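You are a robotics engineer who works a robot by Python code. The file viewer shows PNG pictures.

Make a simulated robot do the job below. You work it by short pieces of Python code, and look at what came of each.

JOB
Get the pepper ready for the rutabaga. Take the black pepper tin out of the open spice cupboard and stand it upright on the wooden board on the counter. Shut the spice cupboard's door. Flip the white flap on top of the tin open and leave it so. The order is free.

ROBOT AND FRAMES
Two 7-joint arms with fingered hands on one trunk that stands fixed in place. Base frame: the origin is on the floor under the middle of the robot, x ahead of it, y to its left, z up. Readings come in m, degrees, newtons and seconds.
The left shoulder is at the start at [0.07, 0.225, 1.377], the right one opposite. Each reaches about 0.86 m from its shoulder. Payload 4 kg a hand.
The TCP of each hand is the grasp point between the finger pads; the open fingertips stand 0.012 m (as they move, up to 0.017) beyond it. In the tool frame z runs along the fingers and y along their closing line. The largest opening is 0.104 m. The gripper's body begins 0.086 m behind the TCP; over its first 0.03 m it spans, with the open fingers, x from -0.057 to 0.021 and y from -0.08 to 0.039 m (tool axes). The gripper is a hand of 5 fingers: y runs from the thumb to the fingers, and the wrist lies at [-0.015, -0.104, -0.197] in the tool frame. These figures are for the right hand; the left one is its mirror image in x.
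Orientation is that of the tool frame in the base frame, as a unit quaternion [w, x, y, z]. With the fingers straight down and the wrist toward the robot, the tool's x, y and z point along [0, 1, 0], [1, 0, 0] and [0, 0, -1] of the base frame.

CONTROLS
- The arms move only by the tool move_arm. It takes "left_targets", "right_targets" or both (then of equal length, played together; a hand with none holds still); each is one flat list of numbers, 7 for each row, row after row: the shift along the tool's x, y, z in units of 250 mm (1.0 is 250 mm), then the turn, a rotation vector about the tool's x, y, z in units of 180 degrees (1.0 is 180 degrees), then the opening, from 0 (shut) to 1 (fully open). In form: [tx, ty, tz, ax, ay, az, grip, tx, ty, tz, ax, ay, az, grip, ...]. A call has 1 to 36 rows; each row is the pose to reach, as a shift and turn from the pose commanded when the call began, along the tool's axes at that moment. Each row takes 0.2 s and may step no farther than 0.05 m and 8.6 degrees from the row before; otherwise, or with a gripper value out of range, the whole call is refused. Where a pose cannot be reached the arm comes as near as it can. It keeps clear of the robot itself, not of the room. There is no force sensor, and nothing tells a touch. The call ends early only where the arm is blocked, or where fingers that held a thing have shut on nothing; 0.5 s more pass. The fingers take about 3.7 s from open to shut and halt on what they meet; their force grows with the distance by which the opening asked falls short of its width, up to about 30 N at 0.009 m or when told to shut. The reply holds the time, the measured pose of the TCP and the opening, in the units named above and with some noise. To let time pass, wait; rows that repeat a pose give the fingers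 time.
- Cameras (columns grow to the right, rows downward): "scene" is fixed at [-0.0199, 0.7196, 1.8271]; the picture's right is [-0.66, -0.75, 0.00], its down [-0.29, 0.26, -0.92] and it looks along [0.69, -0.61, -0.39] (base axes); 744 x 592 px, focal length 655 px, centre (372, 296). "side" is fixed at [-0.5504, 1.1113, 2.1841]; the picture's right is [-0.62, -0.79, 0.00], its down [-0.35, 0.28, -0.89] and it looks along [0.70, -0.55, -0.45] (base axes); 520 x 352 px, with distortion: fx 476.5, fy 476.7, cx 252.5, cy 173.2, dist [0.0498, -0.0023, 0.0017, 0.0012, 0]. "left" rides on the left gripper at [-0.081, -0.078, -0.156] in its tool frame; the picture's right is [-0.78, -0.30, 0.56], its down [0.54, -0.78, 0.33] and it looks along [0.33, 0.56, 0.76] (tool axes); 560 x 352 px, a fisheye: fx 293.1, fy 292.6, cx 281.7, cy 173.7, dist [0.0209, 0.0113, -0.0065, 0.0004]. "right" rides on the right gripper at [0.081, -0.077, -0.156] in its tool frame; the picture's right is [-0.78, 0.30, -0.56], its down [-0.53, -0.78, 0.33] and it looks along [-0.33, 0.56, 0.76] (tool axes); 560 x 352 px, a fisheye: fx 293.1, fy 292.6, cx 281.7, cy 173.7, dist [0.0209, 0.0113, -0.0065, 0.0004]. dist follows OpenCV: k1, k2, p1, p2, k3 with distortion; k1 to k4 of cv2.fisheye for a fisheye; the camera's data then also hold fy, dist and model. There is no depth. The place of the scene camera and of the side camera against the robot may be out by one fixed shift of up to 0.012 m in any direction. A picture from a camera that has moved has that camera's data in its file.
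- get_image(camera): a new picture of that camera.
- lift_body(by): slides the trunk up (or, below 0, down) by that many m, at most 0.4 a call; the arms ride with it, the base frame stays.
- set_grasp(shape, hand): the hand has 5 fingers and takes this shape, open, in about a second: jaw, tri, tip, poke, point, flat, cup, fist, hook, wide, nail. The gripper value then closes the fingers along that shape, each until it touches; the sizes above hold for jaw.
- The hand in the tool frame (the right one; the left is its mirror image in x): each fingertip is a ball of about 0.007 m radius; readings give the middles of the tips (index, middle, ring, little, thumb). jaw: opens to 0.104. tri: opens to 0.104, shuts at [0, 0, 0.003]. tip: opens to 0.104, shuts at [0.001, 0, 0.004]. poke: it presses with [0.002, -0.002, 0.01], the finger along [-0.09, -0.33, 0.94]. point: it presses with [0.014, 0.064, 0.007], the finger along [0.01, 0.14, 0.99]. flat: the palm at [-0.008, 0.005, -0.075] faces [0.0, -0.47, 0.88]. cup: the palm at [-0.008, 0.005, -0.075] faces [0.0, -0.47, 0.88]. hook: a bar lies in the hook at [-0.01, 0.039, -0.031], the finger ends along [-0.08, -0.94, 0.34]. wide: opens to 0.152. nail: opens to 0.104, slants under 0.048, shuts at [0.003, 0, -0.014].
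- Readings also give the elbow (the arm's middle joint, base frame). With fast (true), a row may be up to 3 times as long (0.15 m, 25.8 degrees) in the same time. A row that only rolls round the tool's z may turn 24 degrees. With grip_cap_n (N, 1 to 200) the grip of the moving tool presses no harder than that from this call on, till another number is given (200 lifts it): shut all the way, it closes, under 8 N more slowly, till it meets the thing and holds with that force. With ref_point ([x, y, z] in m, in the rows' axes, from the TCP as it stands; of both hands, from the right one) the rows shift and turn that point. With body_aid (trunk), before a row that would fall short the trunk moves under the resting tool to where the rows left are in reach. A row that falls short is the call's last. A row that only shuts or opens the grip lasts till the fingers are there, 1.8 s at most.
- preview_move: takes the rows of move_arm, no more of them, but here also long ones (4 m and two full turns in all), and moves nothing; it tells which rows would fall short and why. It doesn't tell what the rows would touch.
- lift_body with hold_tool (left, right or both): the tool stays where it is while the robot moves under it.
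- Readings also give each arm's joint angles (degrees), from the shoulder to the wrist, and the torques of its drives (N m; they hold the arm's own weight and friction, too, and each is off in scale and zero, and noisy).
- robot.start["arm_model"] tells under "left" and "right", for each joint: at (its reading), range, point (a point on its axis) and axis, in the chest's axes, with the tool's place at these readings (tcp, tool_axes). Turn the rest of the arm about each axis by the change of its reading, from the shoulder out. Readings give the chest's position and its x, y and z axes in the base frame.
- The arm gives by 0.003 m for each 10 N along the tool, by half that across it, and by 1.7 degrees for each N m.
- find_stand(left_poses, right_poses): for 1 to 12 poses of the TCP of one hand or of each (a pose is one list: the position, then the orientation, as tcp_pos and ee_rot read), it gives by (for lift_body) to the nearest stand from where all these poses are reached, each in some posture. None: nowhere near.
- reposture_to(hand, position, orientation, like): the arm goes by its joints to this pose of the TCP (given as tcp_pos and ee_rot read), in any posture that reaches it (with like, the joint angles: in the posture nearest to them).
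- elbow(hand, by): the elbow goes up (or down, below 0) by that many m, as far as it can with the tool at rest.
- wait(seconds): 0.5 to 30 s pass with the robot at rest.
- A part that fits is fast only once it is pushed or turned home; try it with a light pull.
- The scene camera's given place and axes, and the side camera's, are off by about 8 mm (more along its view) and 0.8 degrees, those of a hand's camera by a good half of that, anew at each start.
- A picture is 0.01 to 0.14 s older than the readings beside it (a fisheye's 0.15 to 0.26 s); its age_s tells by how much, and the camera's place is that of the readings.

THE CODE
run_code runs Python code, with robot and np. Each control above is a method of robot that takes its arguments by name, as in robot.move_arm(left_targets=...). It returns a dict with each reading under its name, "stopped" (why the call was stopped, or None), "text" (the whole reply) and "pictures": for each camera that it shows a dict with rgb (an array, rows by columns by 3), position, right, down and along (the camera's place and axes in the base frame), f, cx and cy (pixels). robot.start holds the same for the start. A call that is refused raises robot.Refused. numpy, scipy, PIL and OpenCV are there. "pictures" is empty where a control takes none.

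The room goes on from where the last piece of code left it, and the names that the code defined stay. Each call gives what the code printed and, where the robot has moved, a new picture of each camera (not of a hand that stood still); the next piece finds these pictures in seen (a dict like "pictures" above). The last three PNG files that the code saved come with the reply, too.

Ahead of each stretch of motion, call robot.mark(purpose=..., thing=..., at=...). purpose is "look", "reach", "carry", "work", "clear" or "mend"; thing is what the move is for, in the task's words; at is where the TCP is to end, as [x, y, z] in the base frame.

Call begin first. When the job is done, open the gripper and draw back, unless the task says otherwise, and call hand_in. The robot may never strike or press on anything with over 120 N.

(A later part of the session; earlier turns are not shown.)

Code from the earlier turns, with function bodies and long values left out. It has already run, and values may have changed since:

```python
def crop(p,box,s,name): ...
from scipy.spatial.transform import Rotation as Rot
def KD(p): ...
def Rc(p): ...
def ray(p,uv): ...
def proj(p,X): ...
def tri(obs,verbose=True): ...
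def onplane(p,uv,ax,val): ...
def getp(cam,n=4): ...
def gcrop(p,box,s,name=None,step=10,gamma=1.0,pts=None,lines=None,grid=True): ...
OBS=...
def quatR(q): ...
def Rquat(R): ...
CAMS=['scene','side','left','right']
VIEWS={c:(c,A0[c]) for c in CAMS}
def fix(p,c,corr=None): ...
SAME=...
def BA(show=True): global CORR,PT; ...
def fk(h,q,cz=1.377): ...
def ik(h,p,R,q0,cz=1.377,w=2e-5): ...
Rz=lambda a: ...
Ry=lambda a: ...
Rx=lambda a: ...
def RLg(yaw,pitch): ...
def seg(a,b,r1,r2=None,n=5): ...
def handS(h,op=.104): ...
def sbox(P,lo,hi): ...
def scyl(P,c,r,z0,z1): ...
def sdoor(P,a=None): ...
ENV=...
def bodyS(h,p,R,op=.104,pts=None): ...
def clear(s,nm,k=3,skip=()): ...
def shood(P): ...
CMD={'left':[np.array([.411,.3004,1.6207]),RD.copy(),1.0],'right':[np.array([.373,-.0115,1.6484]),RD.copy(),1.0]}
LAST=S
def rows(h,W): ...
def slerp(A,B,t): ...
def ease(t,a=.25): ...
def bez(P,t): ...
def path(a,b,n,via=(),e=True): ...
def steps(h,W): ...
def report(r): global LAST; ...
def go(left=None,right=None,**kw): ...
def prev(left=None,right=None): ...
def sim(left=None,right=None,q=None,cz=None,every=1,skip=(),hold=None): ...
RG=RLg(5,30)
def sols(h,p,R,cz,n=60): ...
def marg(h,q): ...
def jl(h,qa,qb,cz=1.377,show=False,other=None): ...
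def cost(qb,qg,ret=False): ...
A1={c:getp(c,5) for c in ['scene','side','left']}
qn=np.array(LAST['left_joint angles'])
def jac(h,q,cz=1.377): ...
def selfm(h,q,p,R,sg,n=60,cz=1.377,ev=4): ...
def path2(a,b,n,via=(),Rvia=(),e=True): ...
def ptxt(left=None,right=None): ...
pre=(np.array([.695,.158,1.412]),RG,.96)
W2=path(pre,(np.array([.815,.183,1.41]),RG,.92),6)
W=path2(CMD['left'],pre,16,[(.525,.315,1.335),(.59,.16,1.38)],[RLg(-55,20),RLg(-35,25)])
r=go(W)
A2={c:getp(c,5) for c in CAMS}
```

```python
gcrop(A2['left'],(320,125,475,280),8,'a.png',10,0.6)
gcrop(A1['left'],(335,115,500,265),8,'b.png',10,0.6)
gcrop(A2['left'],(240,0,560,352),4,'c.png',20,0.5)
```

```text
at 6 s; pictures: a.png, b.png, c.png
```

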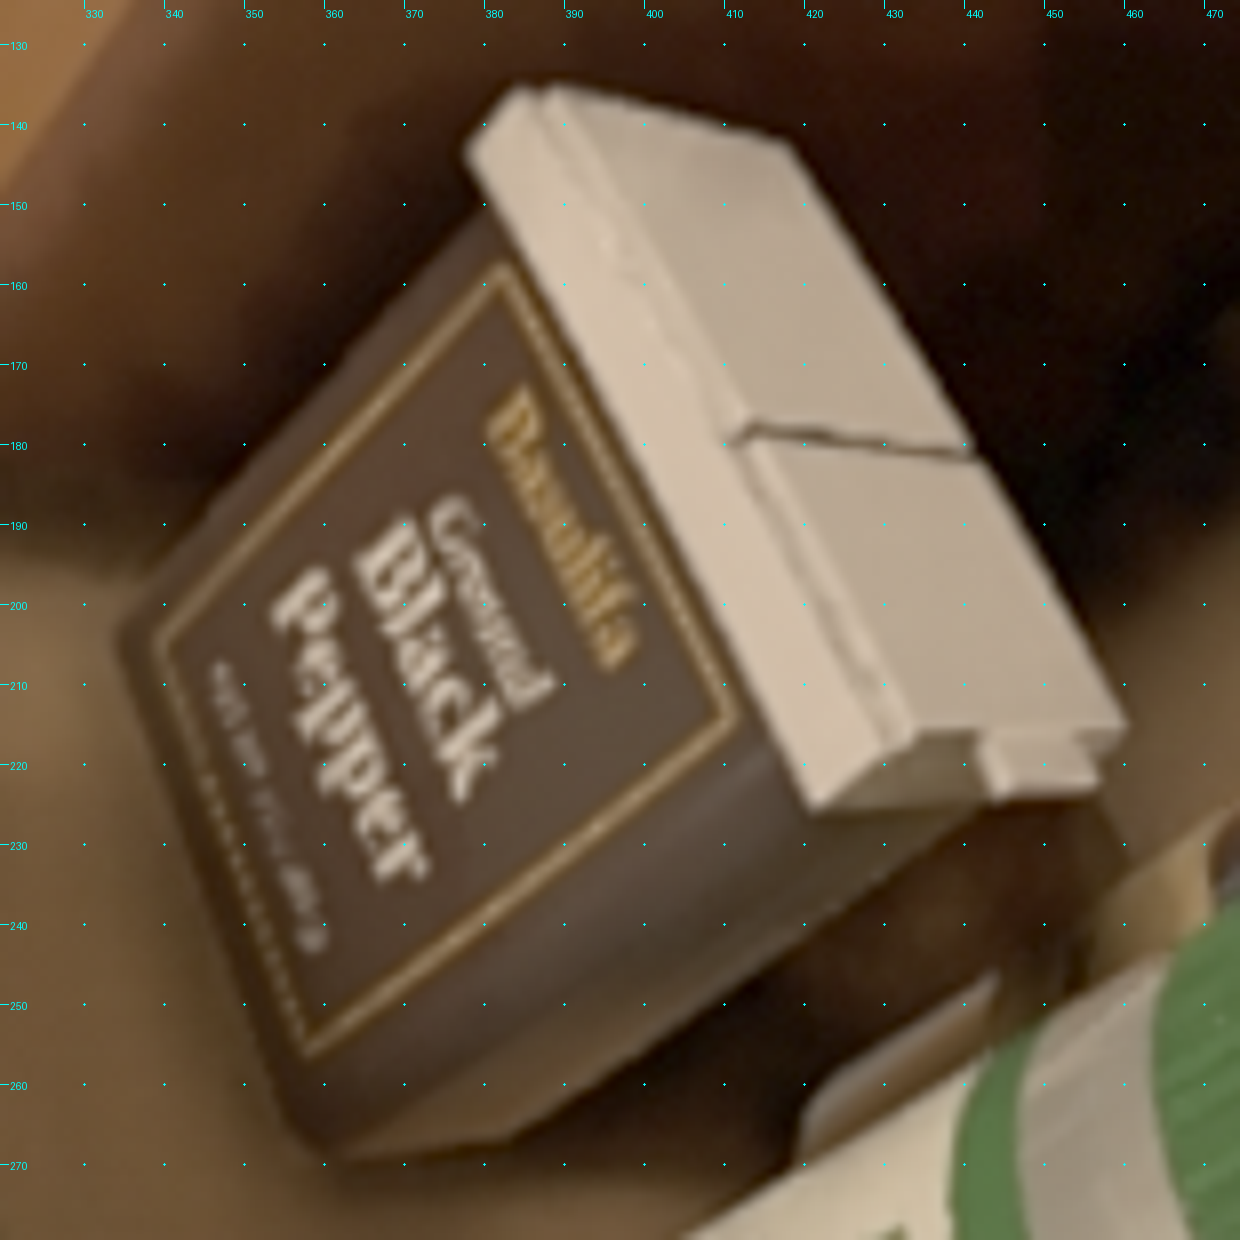

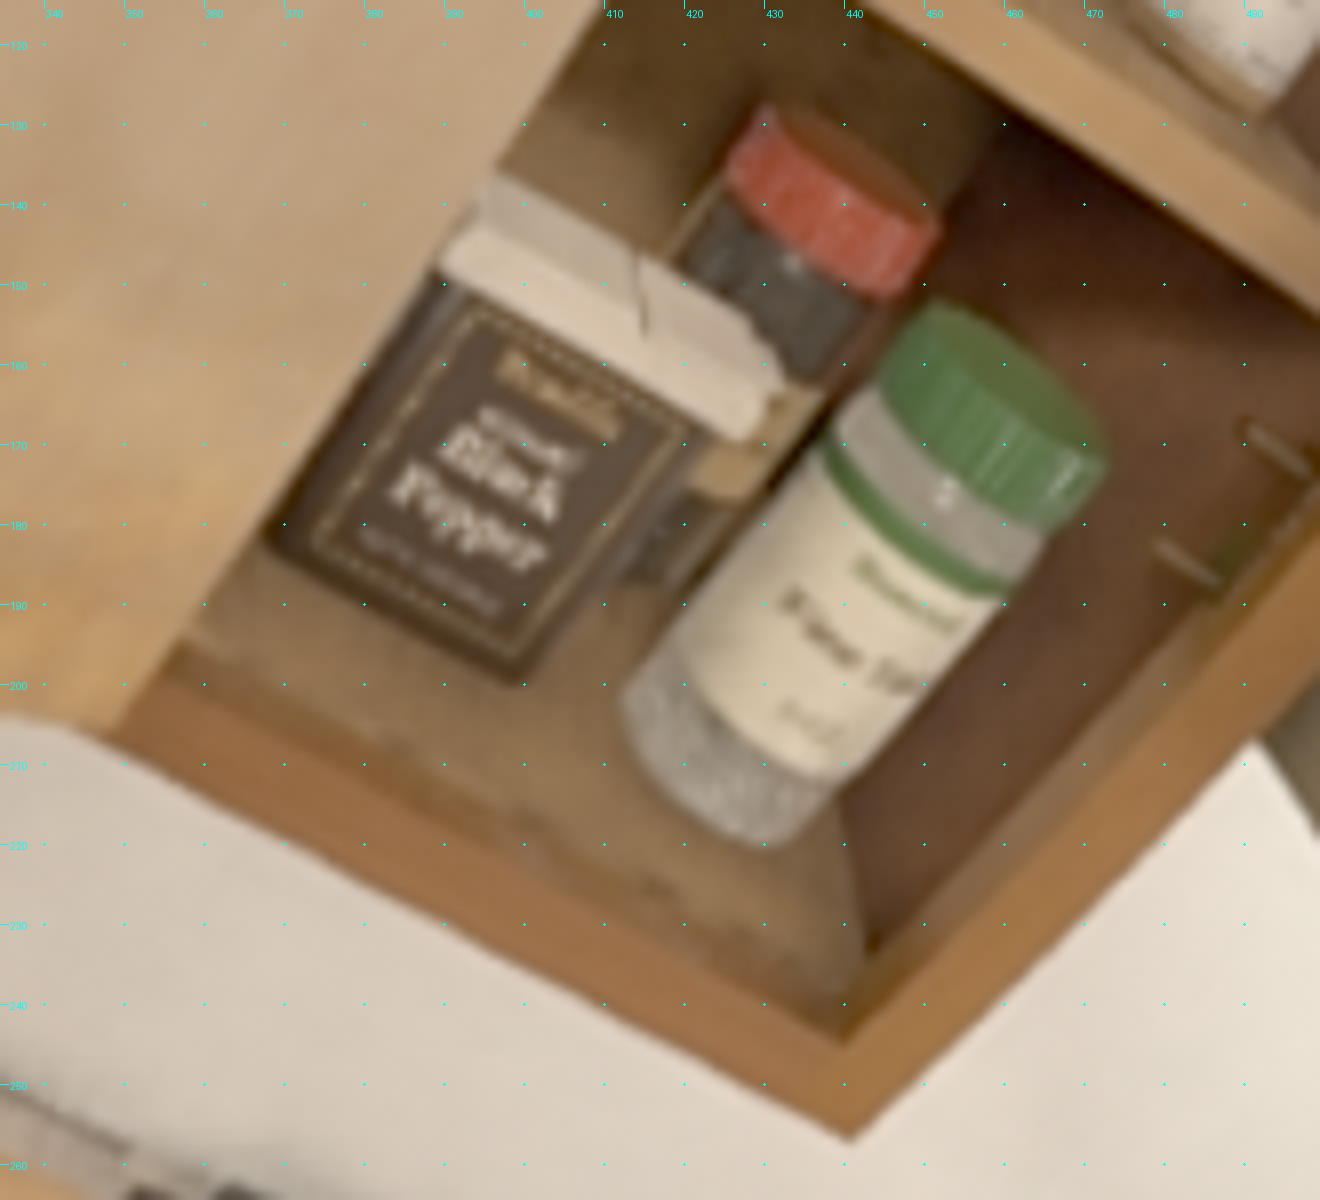

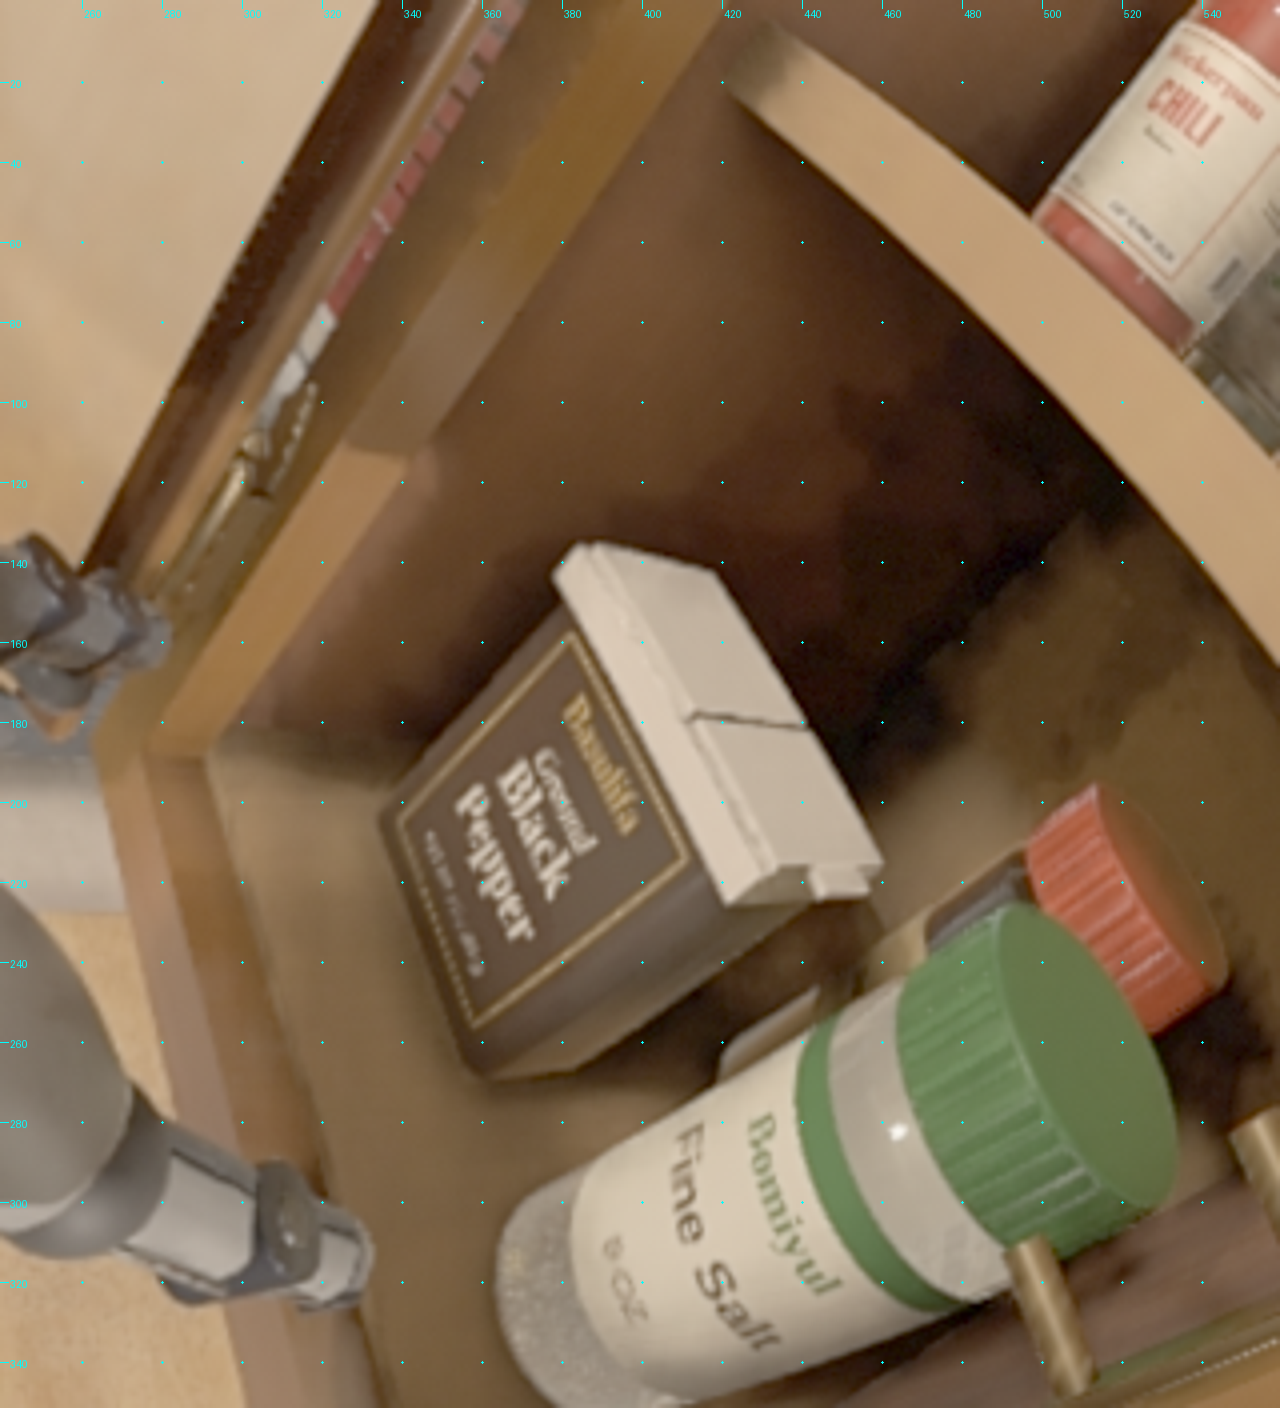

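```python
VIEWS['L1']=('left',A1['left']); VIEWS['L2']=('left',A2['left'])
OBS['frameBRo']['L1']=(440.8,257.3); OBS['frameBRi']['L1']=(440,245)
OBS['lidBR'].update(L1=(426.7,169.8),L2=(420.8,226))
OBS['hingeF'].update(L1=(415.2,156),L2=(413,178.2)); OBS['hingeF']['scene']=(284.8,277.2); OBS['hingeF']['left']=(325.6,22)
OBS['lidBL']={'left':(308.3,44.3),'L1':(389,147.3),'L2':(377.3,143.5)}
OBS['labTL']={'left':(315.2,40.3),'L1':(393.5,153.3),'L2':(382.2,158)}
OBS['labTR']={'left':(339.5,22.3),'L1':(419.5,168.2),'L2':(411,214),'scene':(297.5,283.7)}
OBS['labBR']={'left':(355.3,46.8),'L1':(398.3,195.3),'L2':(357.8,255.8),'scene':(299.2,325.3)}
OBS['labBL']={'left':(332.3,63),'L1':(373.3,182.3),'L2':(339.2,205.3)}
OBS['topBR']={'left':(332.3,3),'L2':(460.8,215.5),'scene':(288.5,264.8),'L1':(427.5,154)}
OBS['topBL']={'left':(296.8,28.7),'L2':(418,142.3)}
OBS['tabF']={'left':(341,7.3),'L2':(446,222.7),'right':(232.5,18.5)}
OBS['tabB']={'left':(337,3.7),'L2':(457.5,222)}
OBS['stileF']={'L2':(275,187.5),'right':(156.3,42)}
OBS['stileB']={'L2':(290.7,189),'right':(160.5,36.5)}
OBS['catch1']={'L2':(551,279),'L1':(490.5,167.8),'right':(268.7,28.5),'scene':(357.5,228.3)}
OBS['catch2']={'L2':(496,310),'L1':(479,182.3),'right':(260,41),'scene':(357.5,249)}
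OBS['green']['L2']=(175.5,332.5)
SAME+= [(2,['topBR','topBL','hingeF'],.0007),(2,['tabF','tabB'],.0005),(2,['lidBL','lidBR'],.0005),(2,['stileF','stileB','frameBRi'],.0007),(0,['stileF','frameBRi'],.001),(1,['stileF','stileB'],.001)]
BA()
L2=fix(A2['left'],'left'); L1=fix(A1['left'],'left'); SC=fix(A2['scene'],'scene'); SD=fix(A2['side'],'side'); R_=fix(A2['right'],'right')
zf=PT['frameBRi'][2]
print('wall/floor',[onplane(L2,uv,2,zf) for uv in [(297,181.5),(320,182.5),(345,184.5)]])
print('tin bottom',[onplane(L2,uv,2,zf) for uv in [(333.7,204),(345,237),(355,263),(360,269),(370,268.5),(383.5,267)]])
for x in (.755,.76,.765,.77): print('shelf',onplane(L2,(421,21),0,x),onplane(L2,(500,99),0,x),onplane(L2,(500,56),0,x),onplane(SC,(300,221.5),0,x),onplane(L1,(470,135),0,x))
print('salt', onplane(L2,(363.5,317),2,zf),onplane(L2,(372,297),2,zf),[onplane(L2,uv,2,1.481) for uv in [(492,225),(488,245),(500,283),(523,302),(534,282),(520,244)]])
```

```text
scene [-0.0059  0.0005  0.0033] [ 0.1982  0.4855 -0.0767]
side [-0.0179  0.0013  0.0089] [ 0.0423 -0.1265  0.5211]
left [ 0.     -0.0005  0.0009] [-0.2613 -0.5394  0.3864]
right [ 0.0001 -0.0014  0.0033] [ 0.2958 -0.0953  0.4199]
burnBL [ 0.8722 -0.1934  0.9252] [[-0.1, 0.3], [0.0, -0.1], [0.3, -0.1], [-0.1, -0.1]]
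burnFL [ 0.5755 -0.1907  0.9247] [[0.1, -0.3], [0.2, -0.0], [-0.4, -0.2]]
burnBR [ 0.8696 -0.4693  0.9251] [[-0.2, 0.3], [0.2, -0.5]]
frameBRo [0.7314 0.0209 1.321 ] [[-0.1, -0.3], [-0.2, -0.2], [-0.0, -0.3], [-0.2, 0.3], [-0.3, 0.3]]
frameBRi [0.7315 0.0446 1.3458] [[0.3, -0.4], [-0.2, 0.0], [-0.2, -0.3], [0.1, -0.3], [-0.3, 0.2]]
tinBR [0.7994 0.1477 1.3489] [[-0.4, 0.1], [0.2, -0.3], [-0.2, 0.3]]
tinBL [0.803  0.2224 1.347 ] [[-0.1, -0.3], [-0.3, 0.1]]
lidBR [0.7931 0.1409 1.4386] [[-0.0, -0.0], [-0.2, -0.4], [0.0, -0.2], [-0.1, 1.0], [-0.0, -0.1]]
hingeF [0.7954 0.1772 1.4514] [[0.3, 0.0], [0.3, 0.4], [0.2, 0.1], [-0.4, -0.3], [0.2, -0.1]]
boardFL [0.7387 0.4226 0.9403] [[-0.4, -0.7], [-0.3, 0.1], [-0.0, 1.1]]
boardBL [0.9864 0.4201 0.9405] [[-0.4, -0.1], [0.8, -0.1], [-0.1, 0.3]]
boardBR [0.9831 0.0698 0.9428] [[-0.1, 0.1], [0.8, 1.0], [-0.5, -0.3], [0.3, -0.0]]
boardFR [0.7328 0.0723 0.9407] [[0.2, -0.2], [-0.3, -0.1]]
doorBi [0.6036 0.4207 1.3504] [[-0.2, 0.0], [-0.2, -0.2], [0.8, 0.3], [0.2, -0.3]]
doorHi [0.7019 0.2522 1.3478] [[0.2, 0.3], [-0.2, 0.4], [-0.3, -0.8]]
green [0.658  0.1617 1.0242] [[0.6, 0.0], [-0.1, -0.2], [0.1, 0.5], [-0.4, -0.0], [0.8, -0.2]]
tub [0.6628 0.2869 1.0394] [[-0.1, -0.4], [-0.1, 0.7], [0.2, -0.1], [-0.2, 0.2]]
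blue [0.5648 0.2524 0.9912] [[0.2, 0.1], [0.1, 0.1], [0.0, -0.3]]
butter [0.551  0.1085 0.9317] [[-0.4, -0.1], [0.2, -0.1], [-0.1, 0.1]]
stoveBL [1.026  0.041  0.9197] [[0.2, 0.3], [0.1, -0.2], [-0.1, 0.1], [0.2, -0.4]]
counterFR [0.423  0.055  0.9226] [[-0.1, 0.1], [0.6, 0.5], [0.3, -0.9]]
lidBL [0.7936 0.2275 1.4386] [[-0.1, -0.9], [-0.5, 1.2], [0.0, -0.2]]
labTL [0.7952 0.2137 1.4342] [[-0.3, -0.3], [0.0, 0.3], [-0.1, 0.0]]
labTR [0.7948 0.1547 1.4343] [[0.3, -0.6], [-0.0, 0.4], [0.0, -0.2], [-0.2, 0.2]]
labBR [0.7936 0.1551 1.3609] [[0.1, -0.1], [-0.0, 1.3], [0.3, -0.4], [0.1, 0.2]]
labBL [0.7951 0.2139 1.3599] [[0.2, 0.2], [-0.0, 0.7], [0.3, -0.3]]
topBR [0.8371 0.1411 1.4515] [[-0.5, -0.2], [0.2, -0.1], [0.0, 0.3], [0.0, 1.5]]
topBL [0.8401 0.2265 1.4512] [[-0.0, -0.4], [-0.1, -0.1]]
tabF [0.8078 0.1353 1.451 ] [[-0.1, -0.3], [-0.3, -0.0], [0.5, -0.1]]
tabB [0.8258 0.1352 1.4511] [[-0.2, -0.3], [-0.2, 0.1]]
stileF [0.7327 0.242  1.3462] [[-0.2, 0.3], [-0.4, -0.3]]
stileB [0.7515 0.2423 1.3459] [[0.1, -0.3], [0.2, 0.8]]
catch1 [0.7493 0.0646 1.5189] [[0.3, -0.3], [-1.4, 0.7], [0.4, 0.2], [0.4, 0.6]]
catch2 [0.7504 0.0639 1.4867] [[-0.3, 0.1], [-1.0, -0.1], [0.3, -0.6], [0.4, -1.2]]
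[('scene', [-0.2, 1.0]), ('scene', [-0.7, 1.0]), ('scene', [-0.2, -0.2]), ('scene', [0.4, 0.1]), ('scene', [0.6, 0.1]), ('scene', [-0.3, -1.9]), ('left', [0.1, 1.1]), ('left', [0.8, 0.4]), ('left', [1.3, 0.7]), ('right', [0.1, 0.5]), ('right', [-0.1, 0.1]), ('right', [-0.5, -0.6]), ('side', [0.3, 0.5]), ('side', [-0.2, -0.2])]
wall/floor [array([0.7621, 0.2531, 1.3458]), array([0.7927, 0.2544, 1.3458]), array([0.8292, 0.2544, 1.3458])]
tin bottom [array([0.8007, 0.2249, 1.3458]), array([0.7995, 0.1834, 1.3458]), array([0.8003, 0.1535, 1.3458]), array([0.8039, 0.1465, 1.3458]), array([0.8172, 0.1455, 1.3458]), array([0.8367, 0.1448, 1.3458])]
shelf [0.755  0.231  1.5488] [0.755  0.1492 1.546 ] [0.755  0.1657 1.563 ] [0.755  0.173  1.5506] [0.755  0.1305 1.5469]
shelf [0.76   0.2364 1.5484] [0.76   0.1518 1.5456] [0.76   0.1688 1.5631] [0.76   0.1694 1.5488] [0.76   0.1282 1.5461]
shelf [0.765  0.2417 1.548 ] [0.765  0.1544 1.5451] [0.765  0.172  1.5632] [0.765  0.1659 1.5471] [0.765  0.1258 1.5453]
shelf [0.77   0.2471 1.5477] [0.77   0.157  1.5446] [0.77   0.1751 1.5633] [0.77   0.1623 1.5453] [0.77   0.1235 1.5445]
salt [0.7885 0.0989 1.3458] [0.8066 0.1159 1.3458] [array([0.8127, 0.1137, 1.481 ]), array([0.7895, 0.1001, 1.481 ]), array([0.7805, 0.0753, 1.481 ]), array([0.8007, 0.0574, 1.481 ]), array([0.836 , 0.0637, 1.481 ]), array([0.847 , 0.0944, 1.481 ])]
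at 6 s; pictures: none, as the robot has not moved
```

```python
ENV.update(cfloor=lambda P:sbox(P,[.732,.02,1.32],[1.05,.268,1.348]),stileL=lambda P:sbox(P,[.7325,.242,1.32],[.7515,.268,2.2]),wallL=lambda P:sbox(P,[.7515,.252,1.32],[1.05,.268,2.2]),
 stileR=lambda P:sbox(P,[.732,.02,1.32],[1.05,.0446,2.2]),shelf=lambda P:sbox(P,[.767,.03,1.545],[1.05,.25,1.564]),salt=lambda P:scyl(P,(.814,.085),.03,1.34,1.484))
ENV['tin']=lambda P:np.minimum(sbox(P,[.7955+.007,.143+.007,1.3],[.837-.007,.2255-.007,1.44])-.007,sbox(P,[.7935,.141,1.4386],[.839,.2275,1.4513]))
def getp(cam,n=4):
    ps=[robot.get_image(camera=cam)['pictures'][cam] for i in range(n)]
    p=dict(ps[-1])
    for k in ('rgb','position','right','down','along'): p[k]=np.mean([np.array(q[k],float) for q in ps],0)
    return p
g=robot.get_image(camera='left'); print(g['text'])
for yaw in (5,8,11):
    print('yaw',yaw)
    for x in (.74,.77,.785,.795,.805,.812,.818):
        o=[(clear(*bodyS('left',np.array([x,y,1.413]),RLg(yaw,30),.099),k=3),round(y,3)) for y in np.arange(.16,.19,.001)]
        print(x,max(o,key=lambda a:a[0][0][0]))
```

```text
taken
yaw 5
0.74 ([(0.0182, 'stileL', 'index'), (0.0187, 'door', 'middle'), (0.0299, 'wallL', 'index')], np.float64(0.16))
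0.77 ([(0.0079, 'salt', 'thumb'), (0.0085, 'stileL', 'middle'), (0.018, 'door', 'middle')], np.float64(0.168))
0.785 ([(0.0018, 'stileL', 'middle'), (0.0022, 'salt', 'thumb'), (0.0074, 'tin', 'index')], np.float64(0.175))
0.795 ([(-0.0005, 'salt', 'thumb'), (-0.0001, 'stileL', 'middle'), (0.0027, 'tin', 'index')], np.float64(0.177))
0.805 ([(0.001, 'tin', 'index'), (0.0014, 'salt', 'thumb'), (0.0018, 'stileL', 'ring')], np.float64(0.181))
0.812 ([(-0.0011, 'tin', 'index'), (-0.0005, 'wallL', 'middle'), (-0.0004, 'stileL', 'ring')], np.float64(0.187))
0.818 ([(-0.0027, 'tin', 'index'), (-0.0025, 'wallL', 'middle'), (0.0022, 'stileL', 'ring')], np.float64(0.189))
yaw 8
0.74 ([(0.0183, 'stileL', 'index'), (0.0201, 'door', 'middle'), (0.0237, 'hood', 'wrist')], np.float64(0.16))
0.77 ([(0.007, 'salt', 'thumb'), (0.0078, 'stileL', 'middle'), (0.0169, 'door', 'middle')], np.float64(0.17))
0.785 ([(0.0018, 'salt', 'thumb'), (0.0023, 'stileL', 'middle'), (0.0104, 'tin', 'index')], np.float64(0.176))
0.795 ([(0.0003, 'stileL', 'middle'), (0.0009, 'salt', 'thumb'), (0.0058, 'tin', 'index')], np.float64(0.179))
0.805 ([(0.0011, 'stileL', 'middle'), (0.0018, 'salt', 'thumb'), (0.0019, 'tin', 'index')], np.float64(0.181))
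0.812 ([(-0.0004, 'tin', 'index'), (-0.0, 'stileL', 'ring'), (0.0008, 'wallL', 'middle')], np.float64(0.187))
0.818 ([(-0.0022, 'tin', 'thumb'), (-0.0012, 'wallL', 'middle'), (0.0029, 'stileL', 'ring')], np.float64(0.189))
yaw 11
0.74 ([(0.0155, 'stileL', 'index'), (0.0163, 'hood', 'wrist'), (0.0185, 'door', 'middle')], np.float64(0.163))
0.77 ([(0.0065, 'salt', 'thumb'), (0.0072, 'stileL', 'middle'), (0.014, 'hood', 'wrist')], np.float64(0.172))
0.785 ([(0.0021, 'stileL', 'middle'), (0.0028, 'salt', 'thumb'), (0.0105, 'wallL', 'index')], np.float64(0.178))
0.795 ([(0.001, 'stileL', 'middle'), (0.0019, 'salt', 'thumb'), (0.0081, 'tin', 'index')], np.float64(0.18))
0.805 ([(0.0017, 'stileL', 'middle'), (0.0026, 'salt', 'thumb'), (0.0031, 'tin', 'index')], np.float64(0.181))
0.812 ([(0.0009, 'tin', 'index'), (0.0015, 'wallL', 'index'), (0.0019, 'stileL', 'ring')], np.float64(0.187))
0.818 ([(-0.0025, 'tin', 'thumb'), (-0.0005, 'wallL', 'index'), (0.0029, 'stileL', 'ring')], np.float64(0.189))
at 6 s; pictures: none, as the robot has not moved
```

```python
RG=RLg(9,30)
W=path(CMD['left'],(np.array([.783,.1765,1.414]),RG,.92),6,via=[(.75,.164,1.414)])
print(ptxt(W))
robot.mark(purpose='reach',thing='black pepper tin',at=[.813,.185,1.414])
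r=go(W); print(r['left_fingertips'])
A3={c:getp(c,5) for c in CAMS}
def tips(h,r=None):
    r=r or LAST; return np.array(r[h+'_tcp_pos'])+np.array(r[h+'_fingertips'])@quatR(r[h+'_ee_rot']).T
print(tips('left'))
kp=[PT[k] for k in ('lidBR','lidBL','topBR','topBL','tabF','tabB','labTL','labTR','labBL','labBR','stileF','stileB')]
gcrop(fix(A3['left'],'left'),(140,60,440,352),4,'a.png',20,0.55,pts=kp)
gcrop(fix(A3['right'],'right'),(130,0,290,120),7,'b.png',20,0.55,pts=tips('left'))
gcrop(fix(A3['scene'],'scene'),(260,170,460,360),6,'c.png',20,0.6,pts=tips('left'))
```

```text
every row is in reach
stopped None t 7.9 chest [0.0001, -0.0014, 1.3781]
left [0.7838 0.1762 1.4144] err [ 0.0008 -0.0003  0.0004] [ 0.19 -0.06 -0.15] open 0.0928 
  q [99.3, 7.1, -82.9, 51.5, 24.3, -99.4, 151.4] tq [19.42, 1.77, 4.4, 0.11, -1.09, -0.02, -0.1] elbow [0.3938, 0.2426, 1.4328]
right [ 0.3733 -0.0117  1.648 ] err [ 0.0003 -0.0002 -0.0004] [0. 0. 0.] open 0.1035 
  q [147.2, 11.4, -73.5, 70.5, -76.7, 115.1, -114.9] tq [8.46, 3.05, 2.89, -3.95, -0.78, -0.33, -0.02] elbow [0.2412, -0.2712, 1.6545]
[[-0.0056, 0.0554, 0.0041], [0.0111, 0.0555, 0.004], [0.0268, 0.0568, -0.0001], [0.0431, 0.0547, -0.0172], [-0.0003, -0.0554, 0.0025]]
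[[0.7815 0.2319 1.4174]
 [0.7732 0.2308 1.403 ]
 [0.7618 0.2303 1.3914]
 [0.7394 0.2247 1.3858]
 [0.7946 0.1218 1.4132]]
at 8 s; pictures: scene, left, side, a.png, b.png, c.png
```

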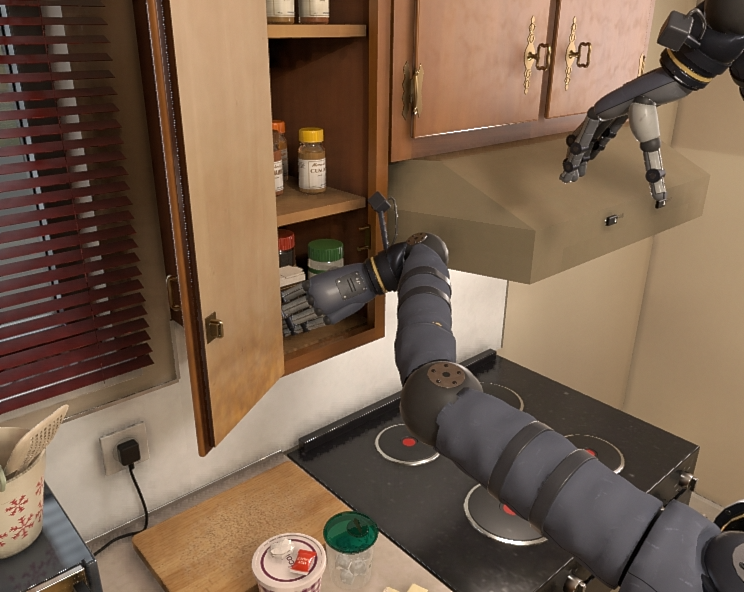

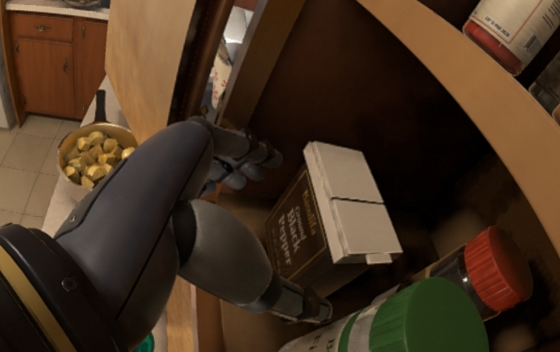

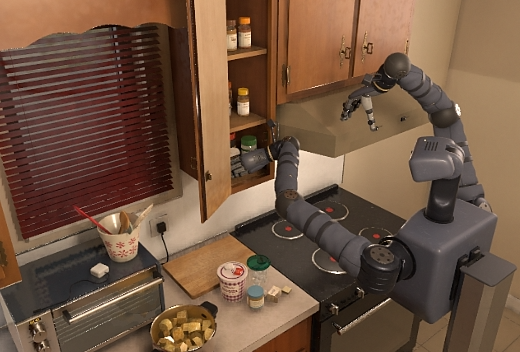

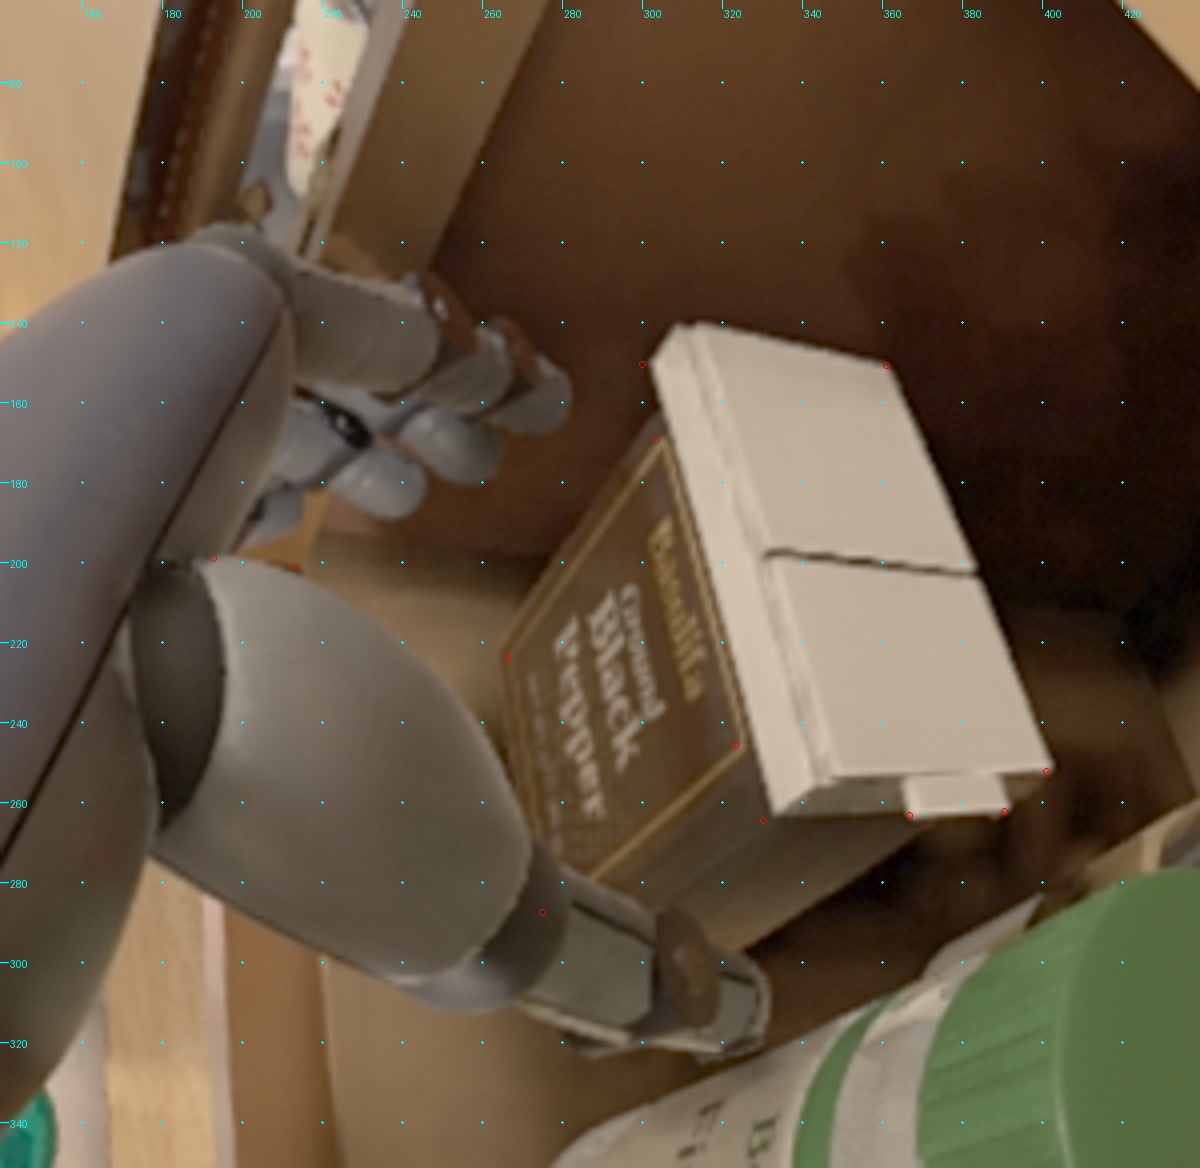

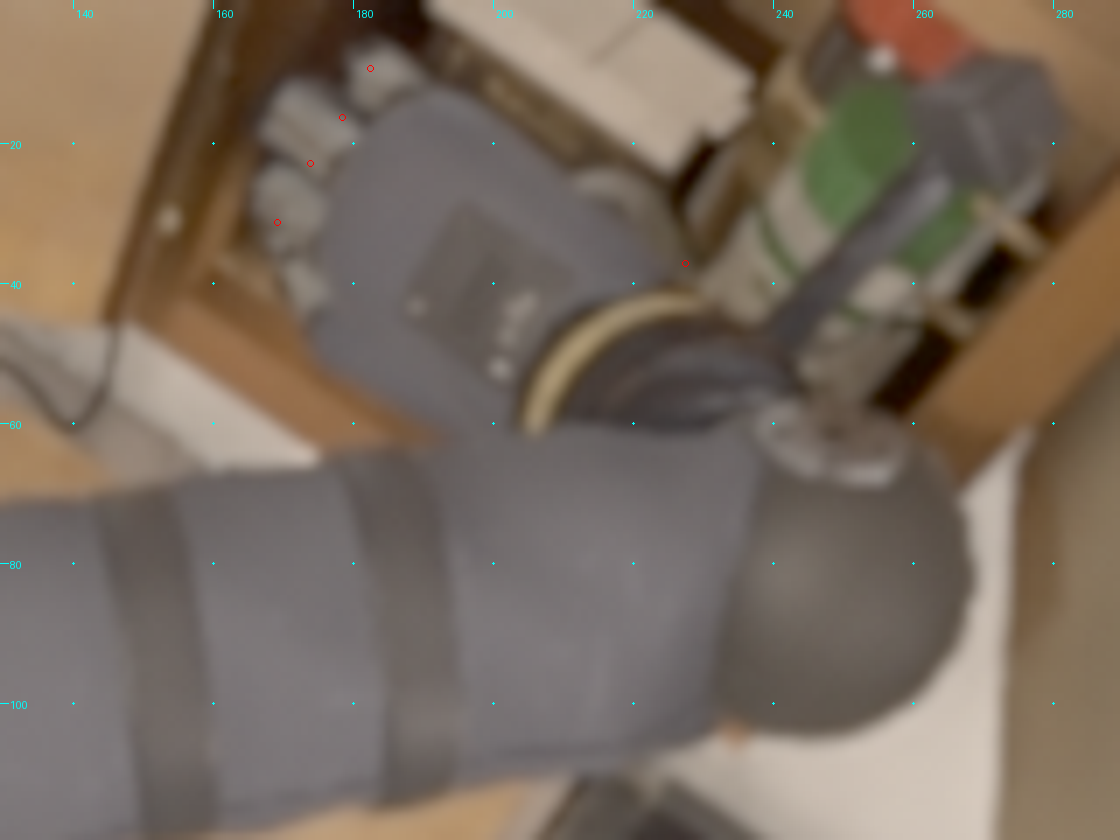

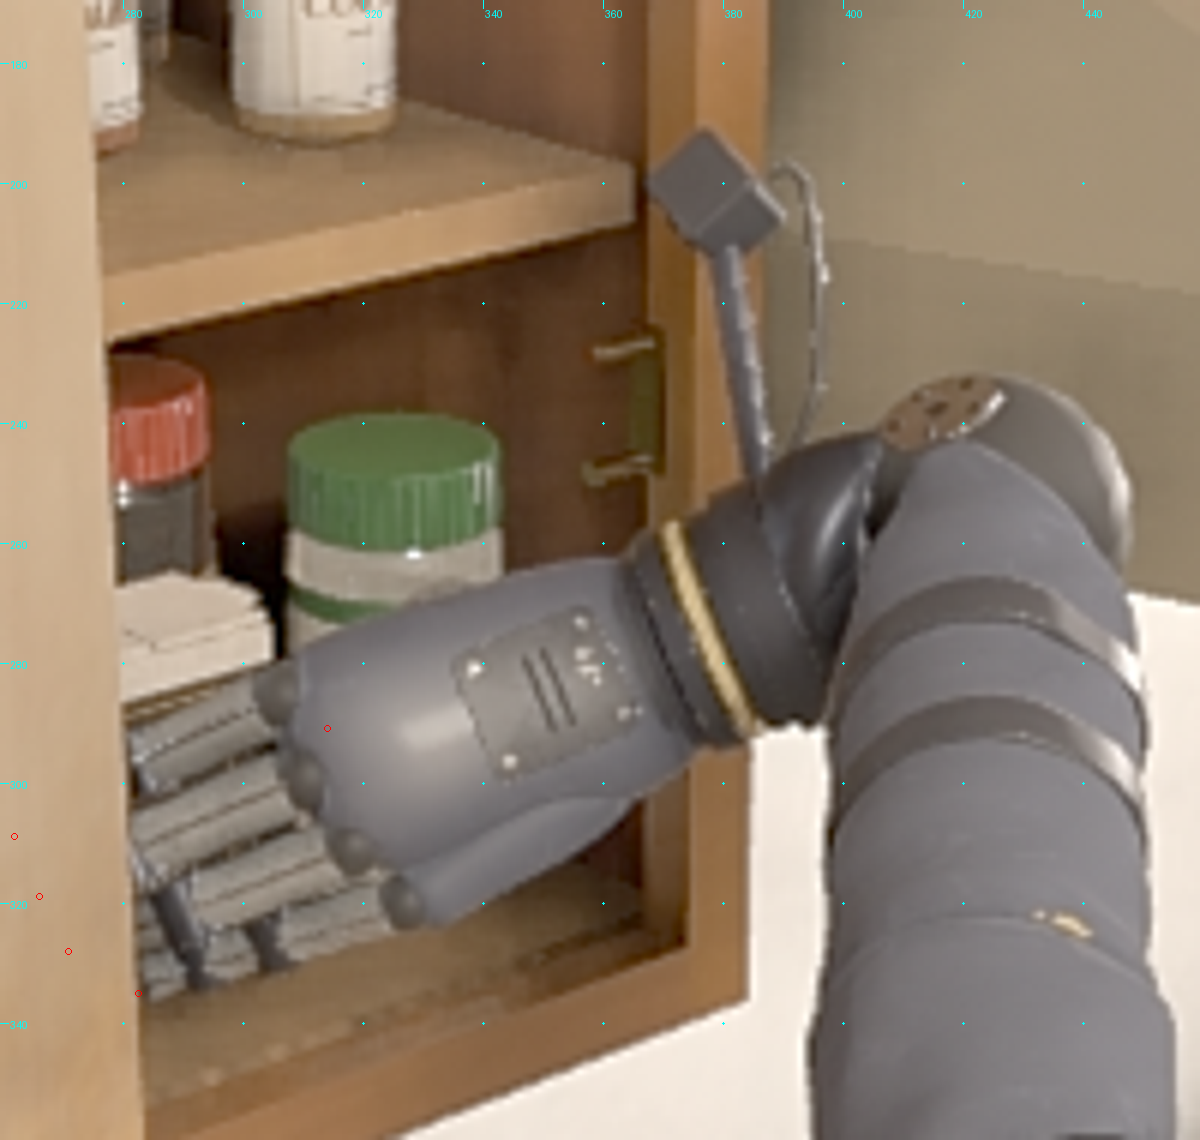

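```python
W=[(np.array([.792,.179,1.414]),RLg(9,30),.92),(np.array([.802,.182,1.414]),RLg(9,30),.92),(np.array([.811,.185,1.414]),RLg(8,30),.92),(np.array([.816,.186,1.414]),RLg(7,30),.92)]
robot.mark(purpose='reach',thing='black pepper tin',at=[.816,.186,1.414])
r=go(W); print(r['left_fingertips'])
A4={c:getp(c,5) for c in ('left','right','scene')}
print(tips('left'))
gcrop(fix(A4['left'],'left'),(140,60,440,352),4,'a.png',20,0.5,pts=np.r_[kp,tips('left')])
gcrop(fix(A4['right'],'right'),(130,0,290,120),7,'b.png',20,0.55,pts=tips('left'))
```

```text
stopped None t 9.1 chest [-0.0001, -0.0015, 1.378]
left [0.8153 0.1854 1.4139] err [-0.0007 -0.0006 -0.0001] [ 0.15 -0.11  0.1 ] open 0.0925 
  q [99.2, 3.2, -82.3, 39.1, 23.4, -90.0, 147.5] tq [20.26, 2.64, 3.35, 0.01, -1.36, 0.14, -0.11] elbow [0.3977, 0.2231, 1.4326]
right [ 0.3731 -0.0118  1.6481] err [ 0.0001 -0.0003 -0.0003] [0. 0. 0.] open 0.1035 
  q [147.2, 11.3, -73.5, 70.5, -76.7, 115.1, -114.9] tq [9.06, 2.23, 2.98, -3.97, -0.8, -0.29, 0.01] elbow [0.2412, -0.2712, 1.6545]
[[-0.0056, 0.0554, 0.0041], [0.0111, 0.0525, 0.0036], [0.0268, 0.0568, -0.0001], [0.0431, 0.0547, -0.0172], [-0.0003, -0.0554, 0.0025]]
[[0.8148 0.2412 1.4168]
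 [0.8064 0.2372 1.4026]
 [0.7949 0.2402 1.3908]
 [0.7724 0.2353 1.3852]
 [0.8244 0.1307 1.4128]]
at 9 s; pictures: scene, left, side, a.png, b.png
```

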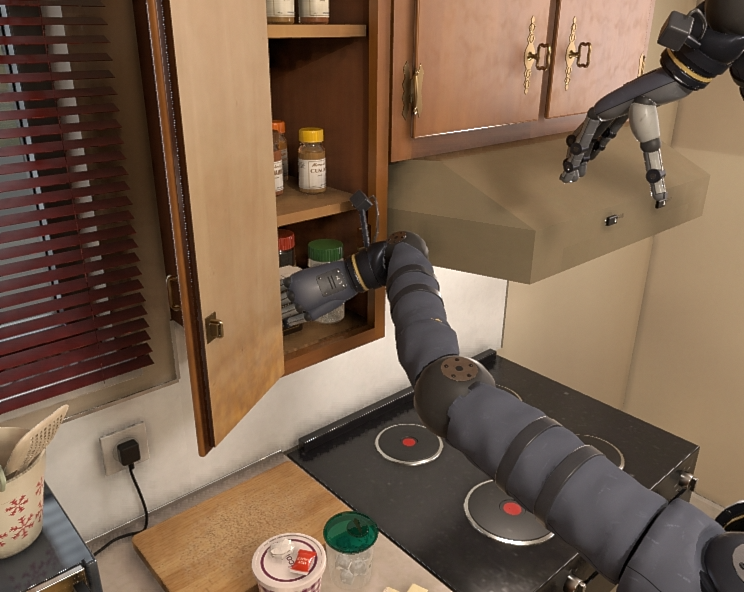

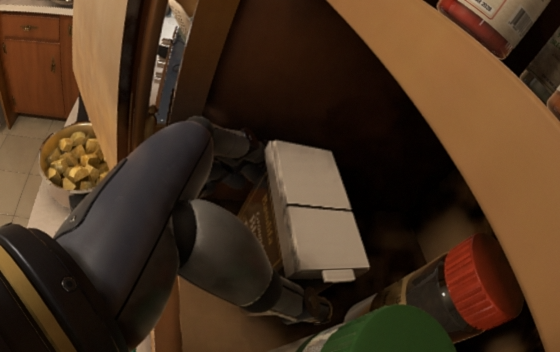

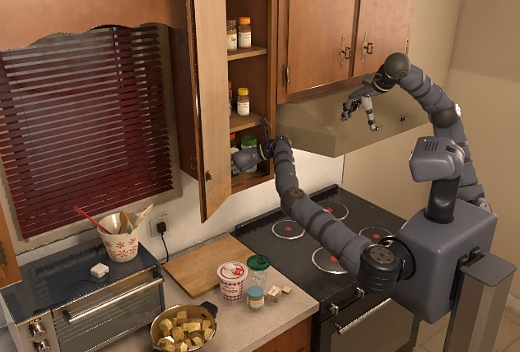

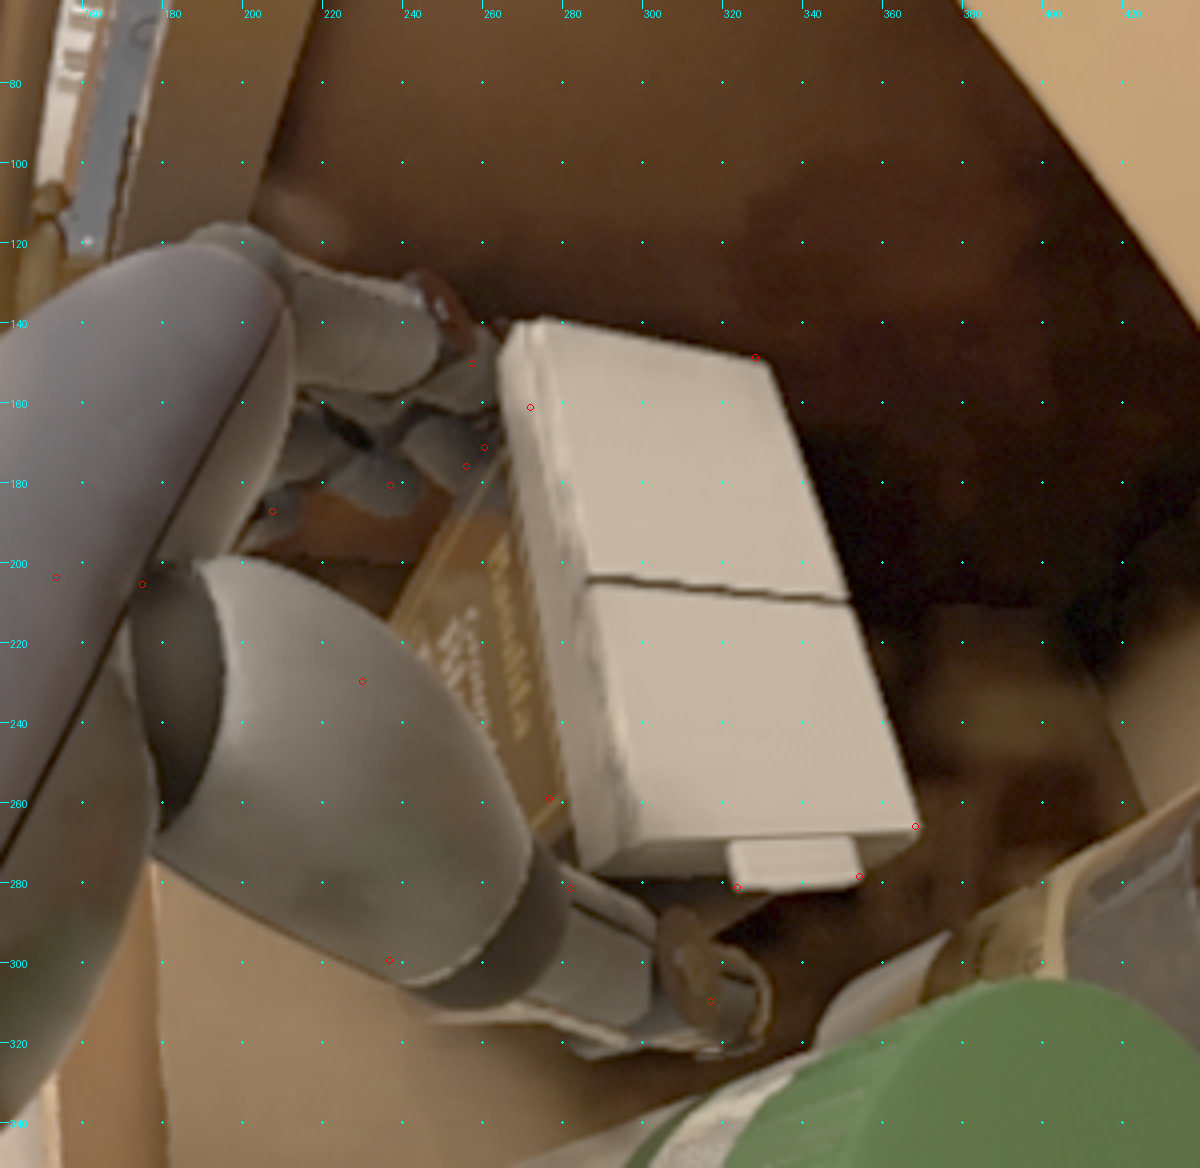

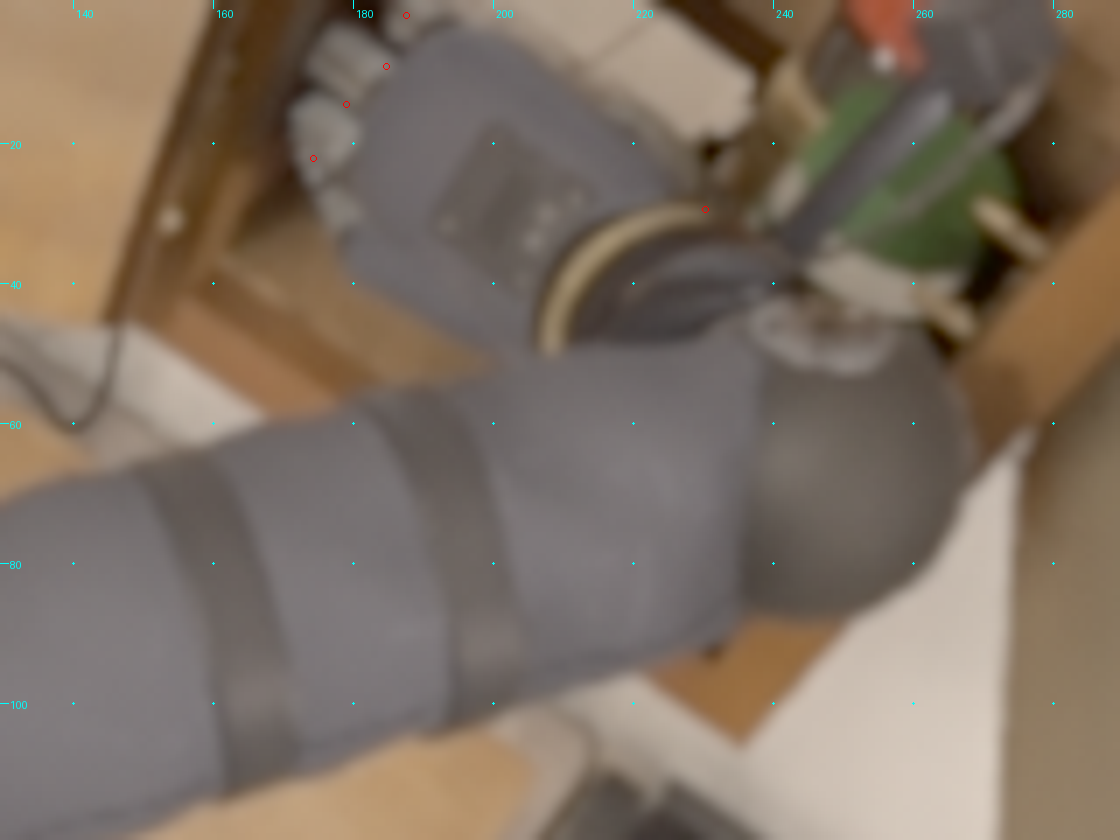

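```python
pg=np.array([.8185,.184,1.414]); RG=RLg(7,30)
robot.mark(purpose='reach',thing='black pepper tin',at=pg.tolist())
r=go([(pg,RG,.92),(pg,RG,0.)],grip_cap_n=22); print(r['left_fingertips'])
A5={c:getp(c,5) for c in ('left','right','scene')}
print(tips('left'))
gcrop(fix(A5['left'],'left'),(140,60,440,352),4,'a.png',20,0.5,pts=np.r_[kp,tips('left')])
gcrop(fix(A5['right'],'right'),(130,0,290,120),7,'b.png',20,0.55,pts=tips('left'))
```

```text
stopped None t 10.9 chest [0.0001, -0.001, 1.378]
left [0.818  0.1843 1.413 ] err [-0.0005  0.0003 -0.001 ] [ 0.1  -0.11 -0.06] open 0.083 
  q [99.2, 2.6, -82.3, 37.8, 23.3, -89.2, 147.1] tq [20.54, 0.73, 3.48, 0.12, -1.16, 0.28, -0.14] elbow [0.3978, 0.2218, 1.4329]
right [ 0.3734 -0.0115  1.6481] err [ 0.0004  0.     -0.0003] [0. 0. 0.] open 0.1035 
  q [147.2, 11.4, -73.5, 70.5, -76.7, 115.1, -114.9] tq [9.2, 2.42, 3.17, -3.97, -0.79, -0.31, -0.05] elbow [0.2412, -0.2712, 1.6545]
[[-0.0057, 0.0459, 0.0041], [0.0116, 0.0452, 0.0038], [0.0278, 0.0453, 0.0004], [0.0433, 0.0438, -0.0131], [-0.0012, -0.0472, 0.0035]]
[[0.8188 0.2306 1.416 ]
 [0.8101 0.2289 1.4011]
 [0.7991 0.2277 1.3888]
 [0.78   0.2238 1.382 ]
 [0.8273 0.1379 1.4122]]
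at 11 s; pictures: scene, left, side, a.png, b.png
```

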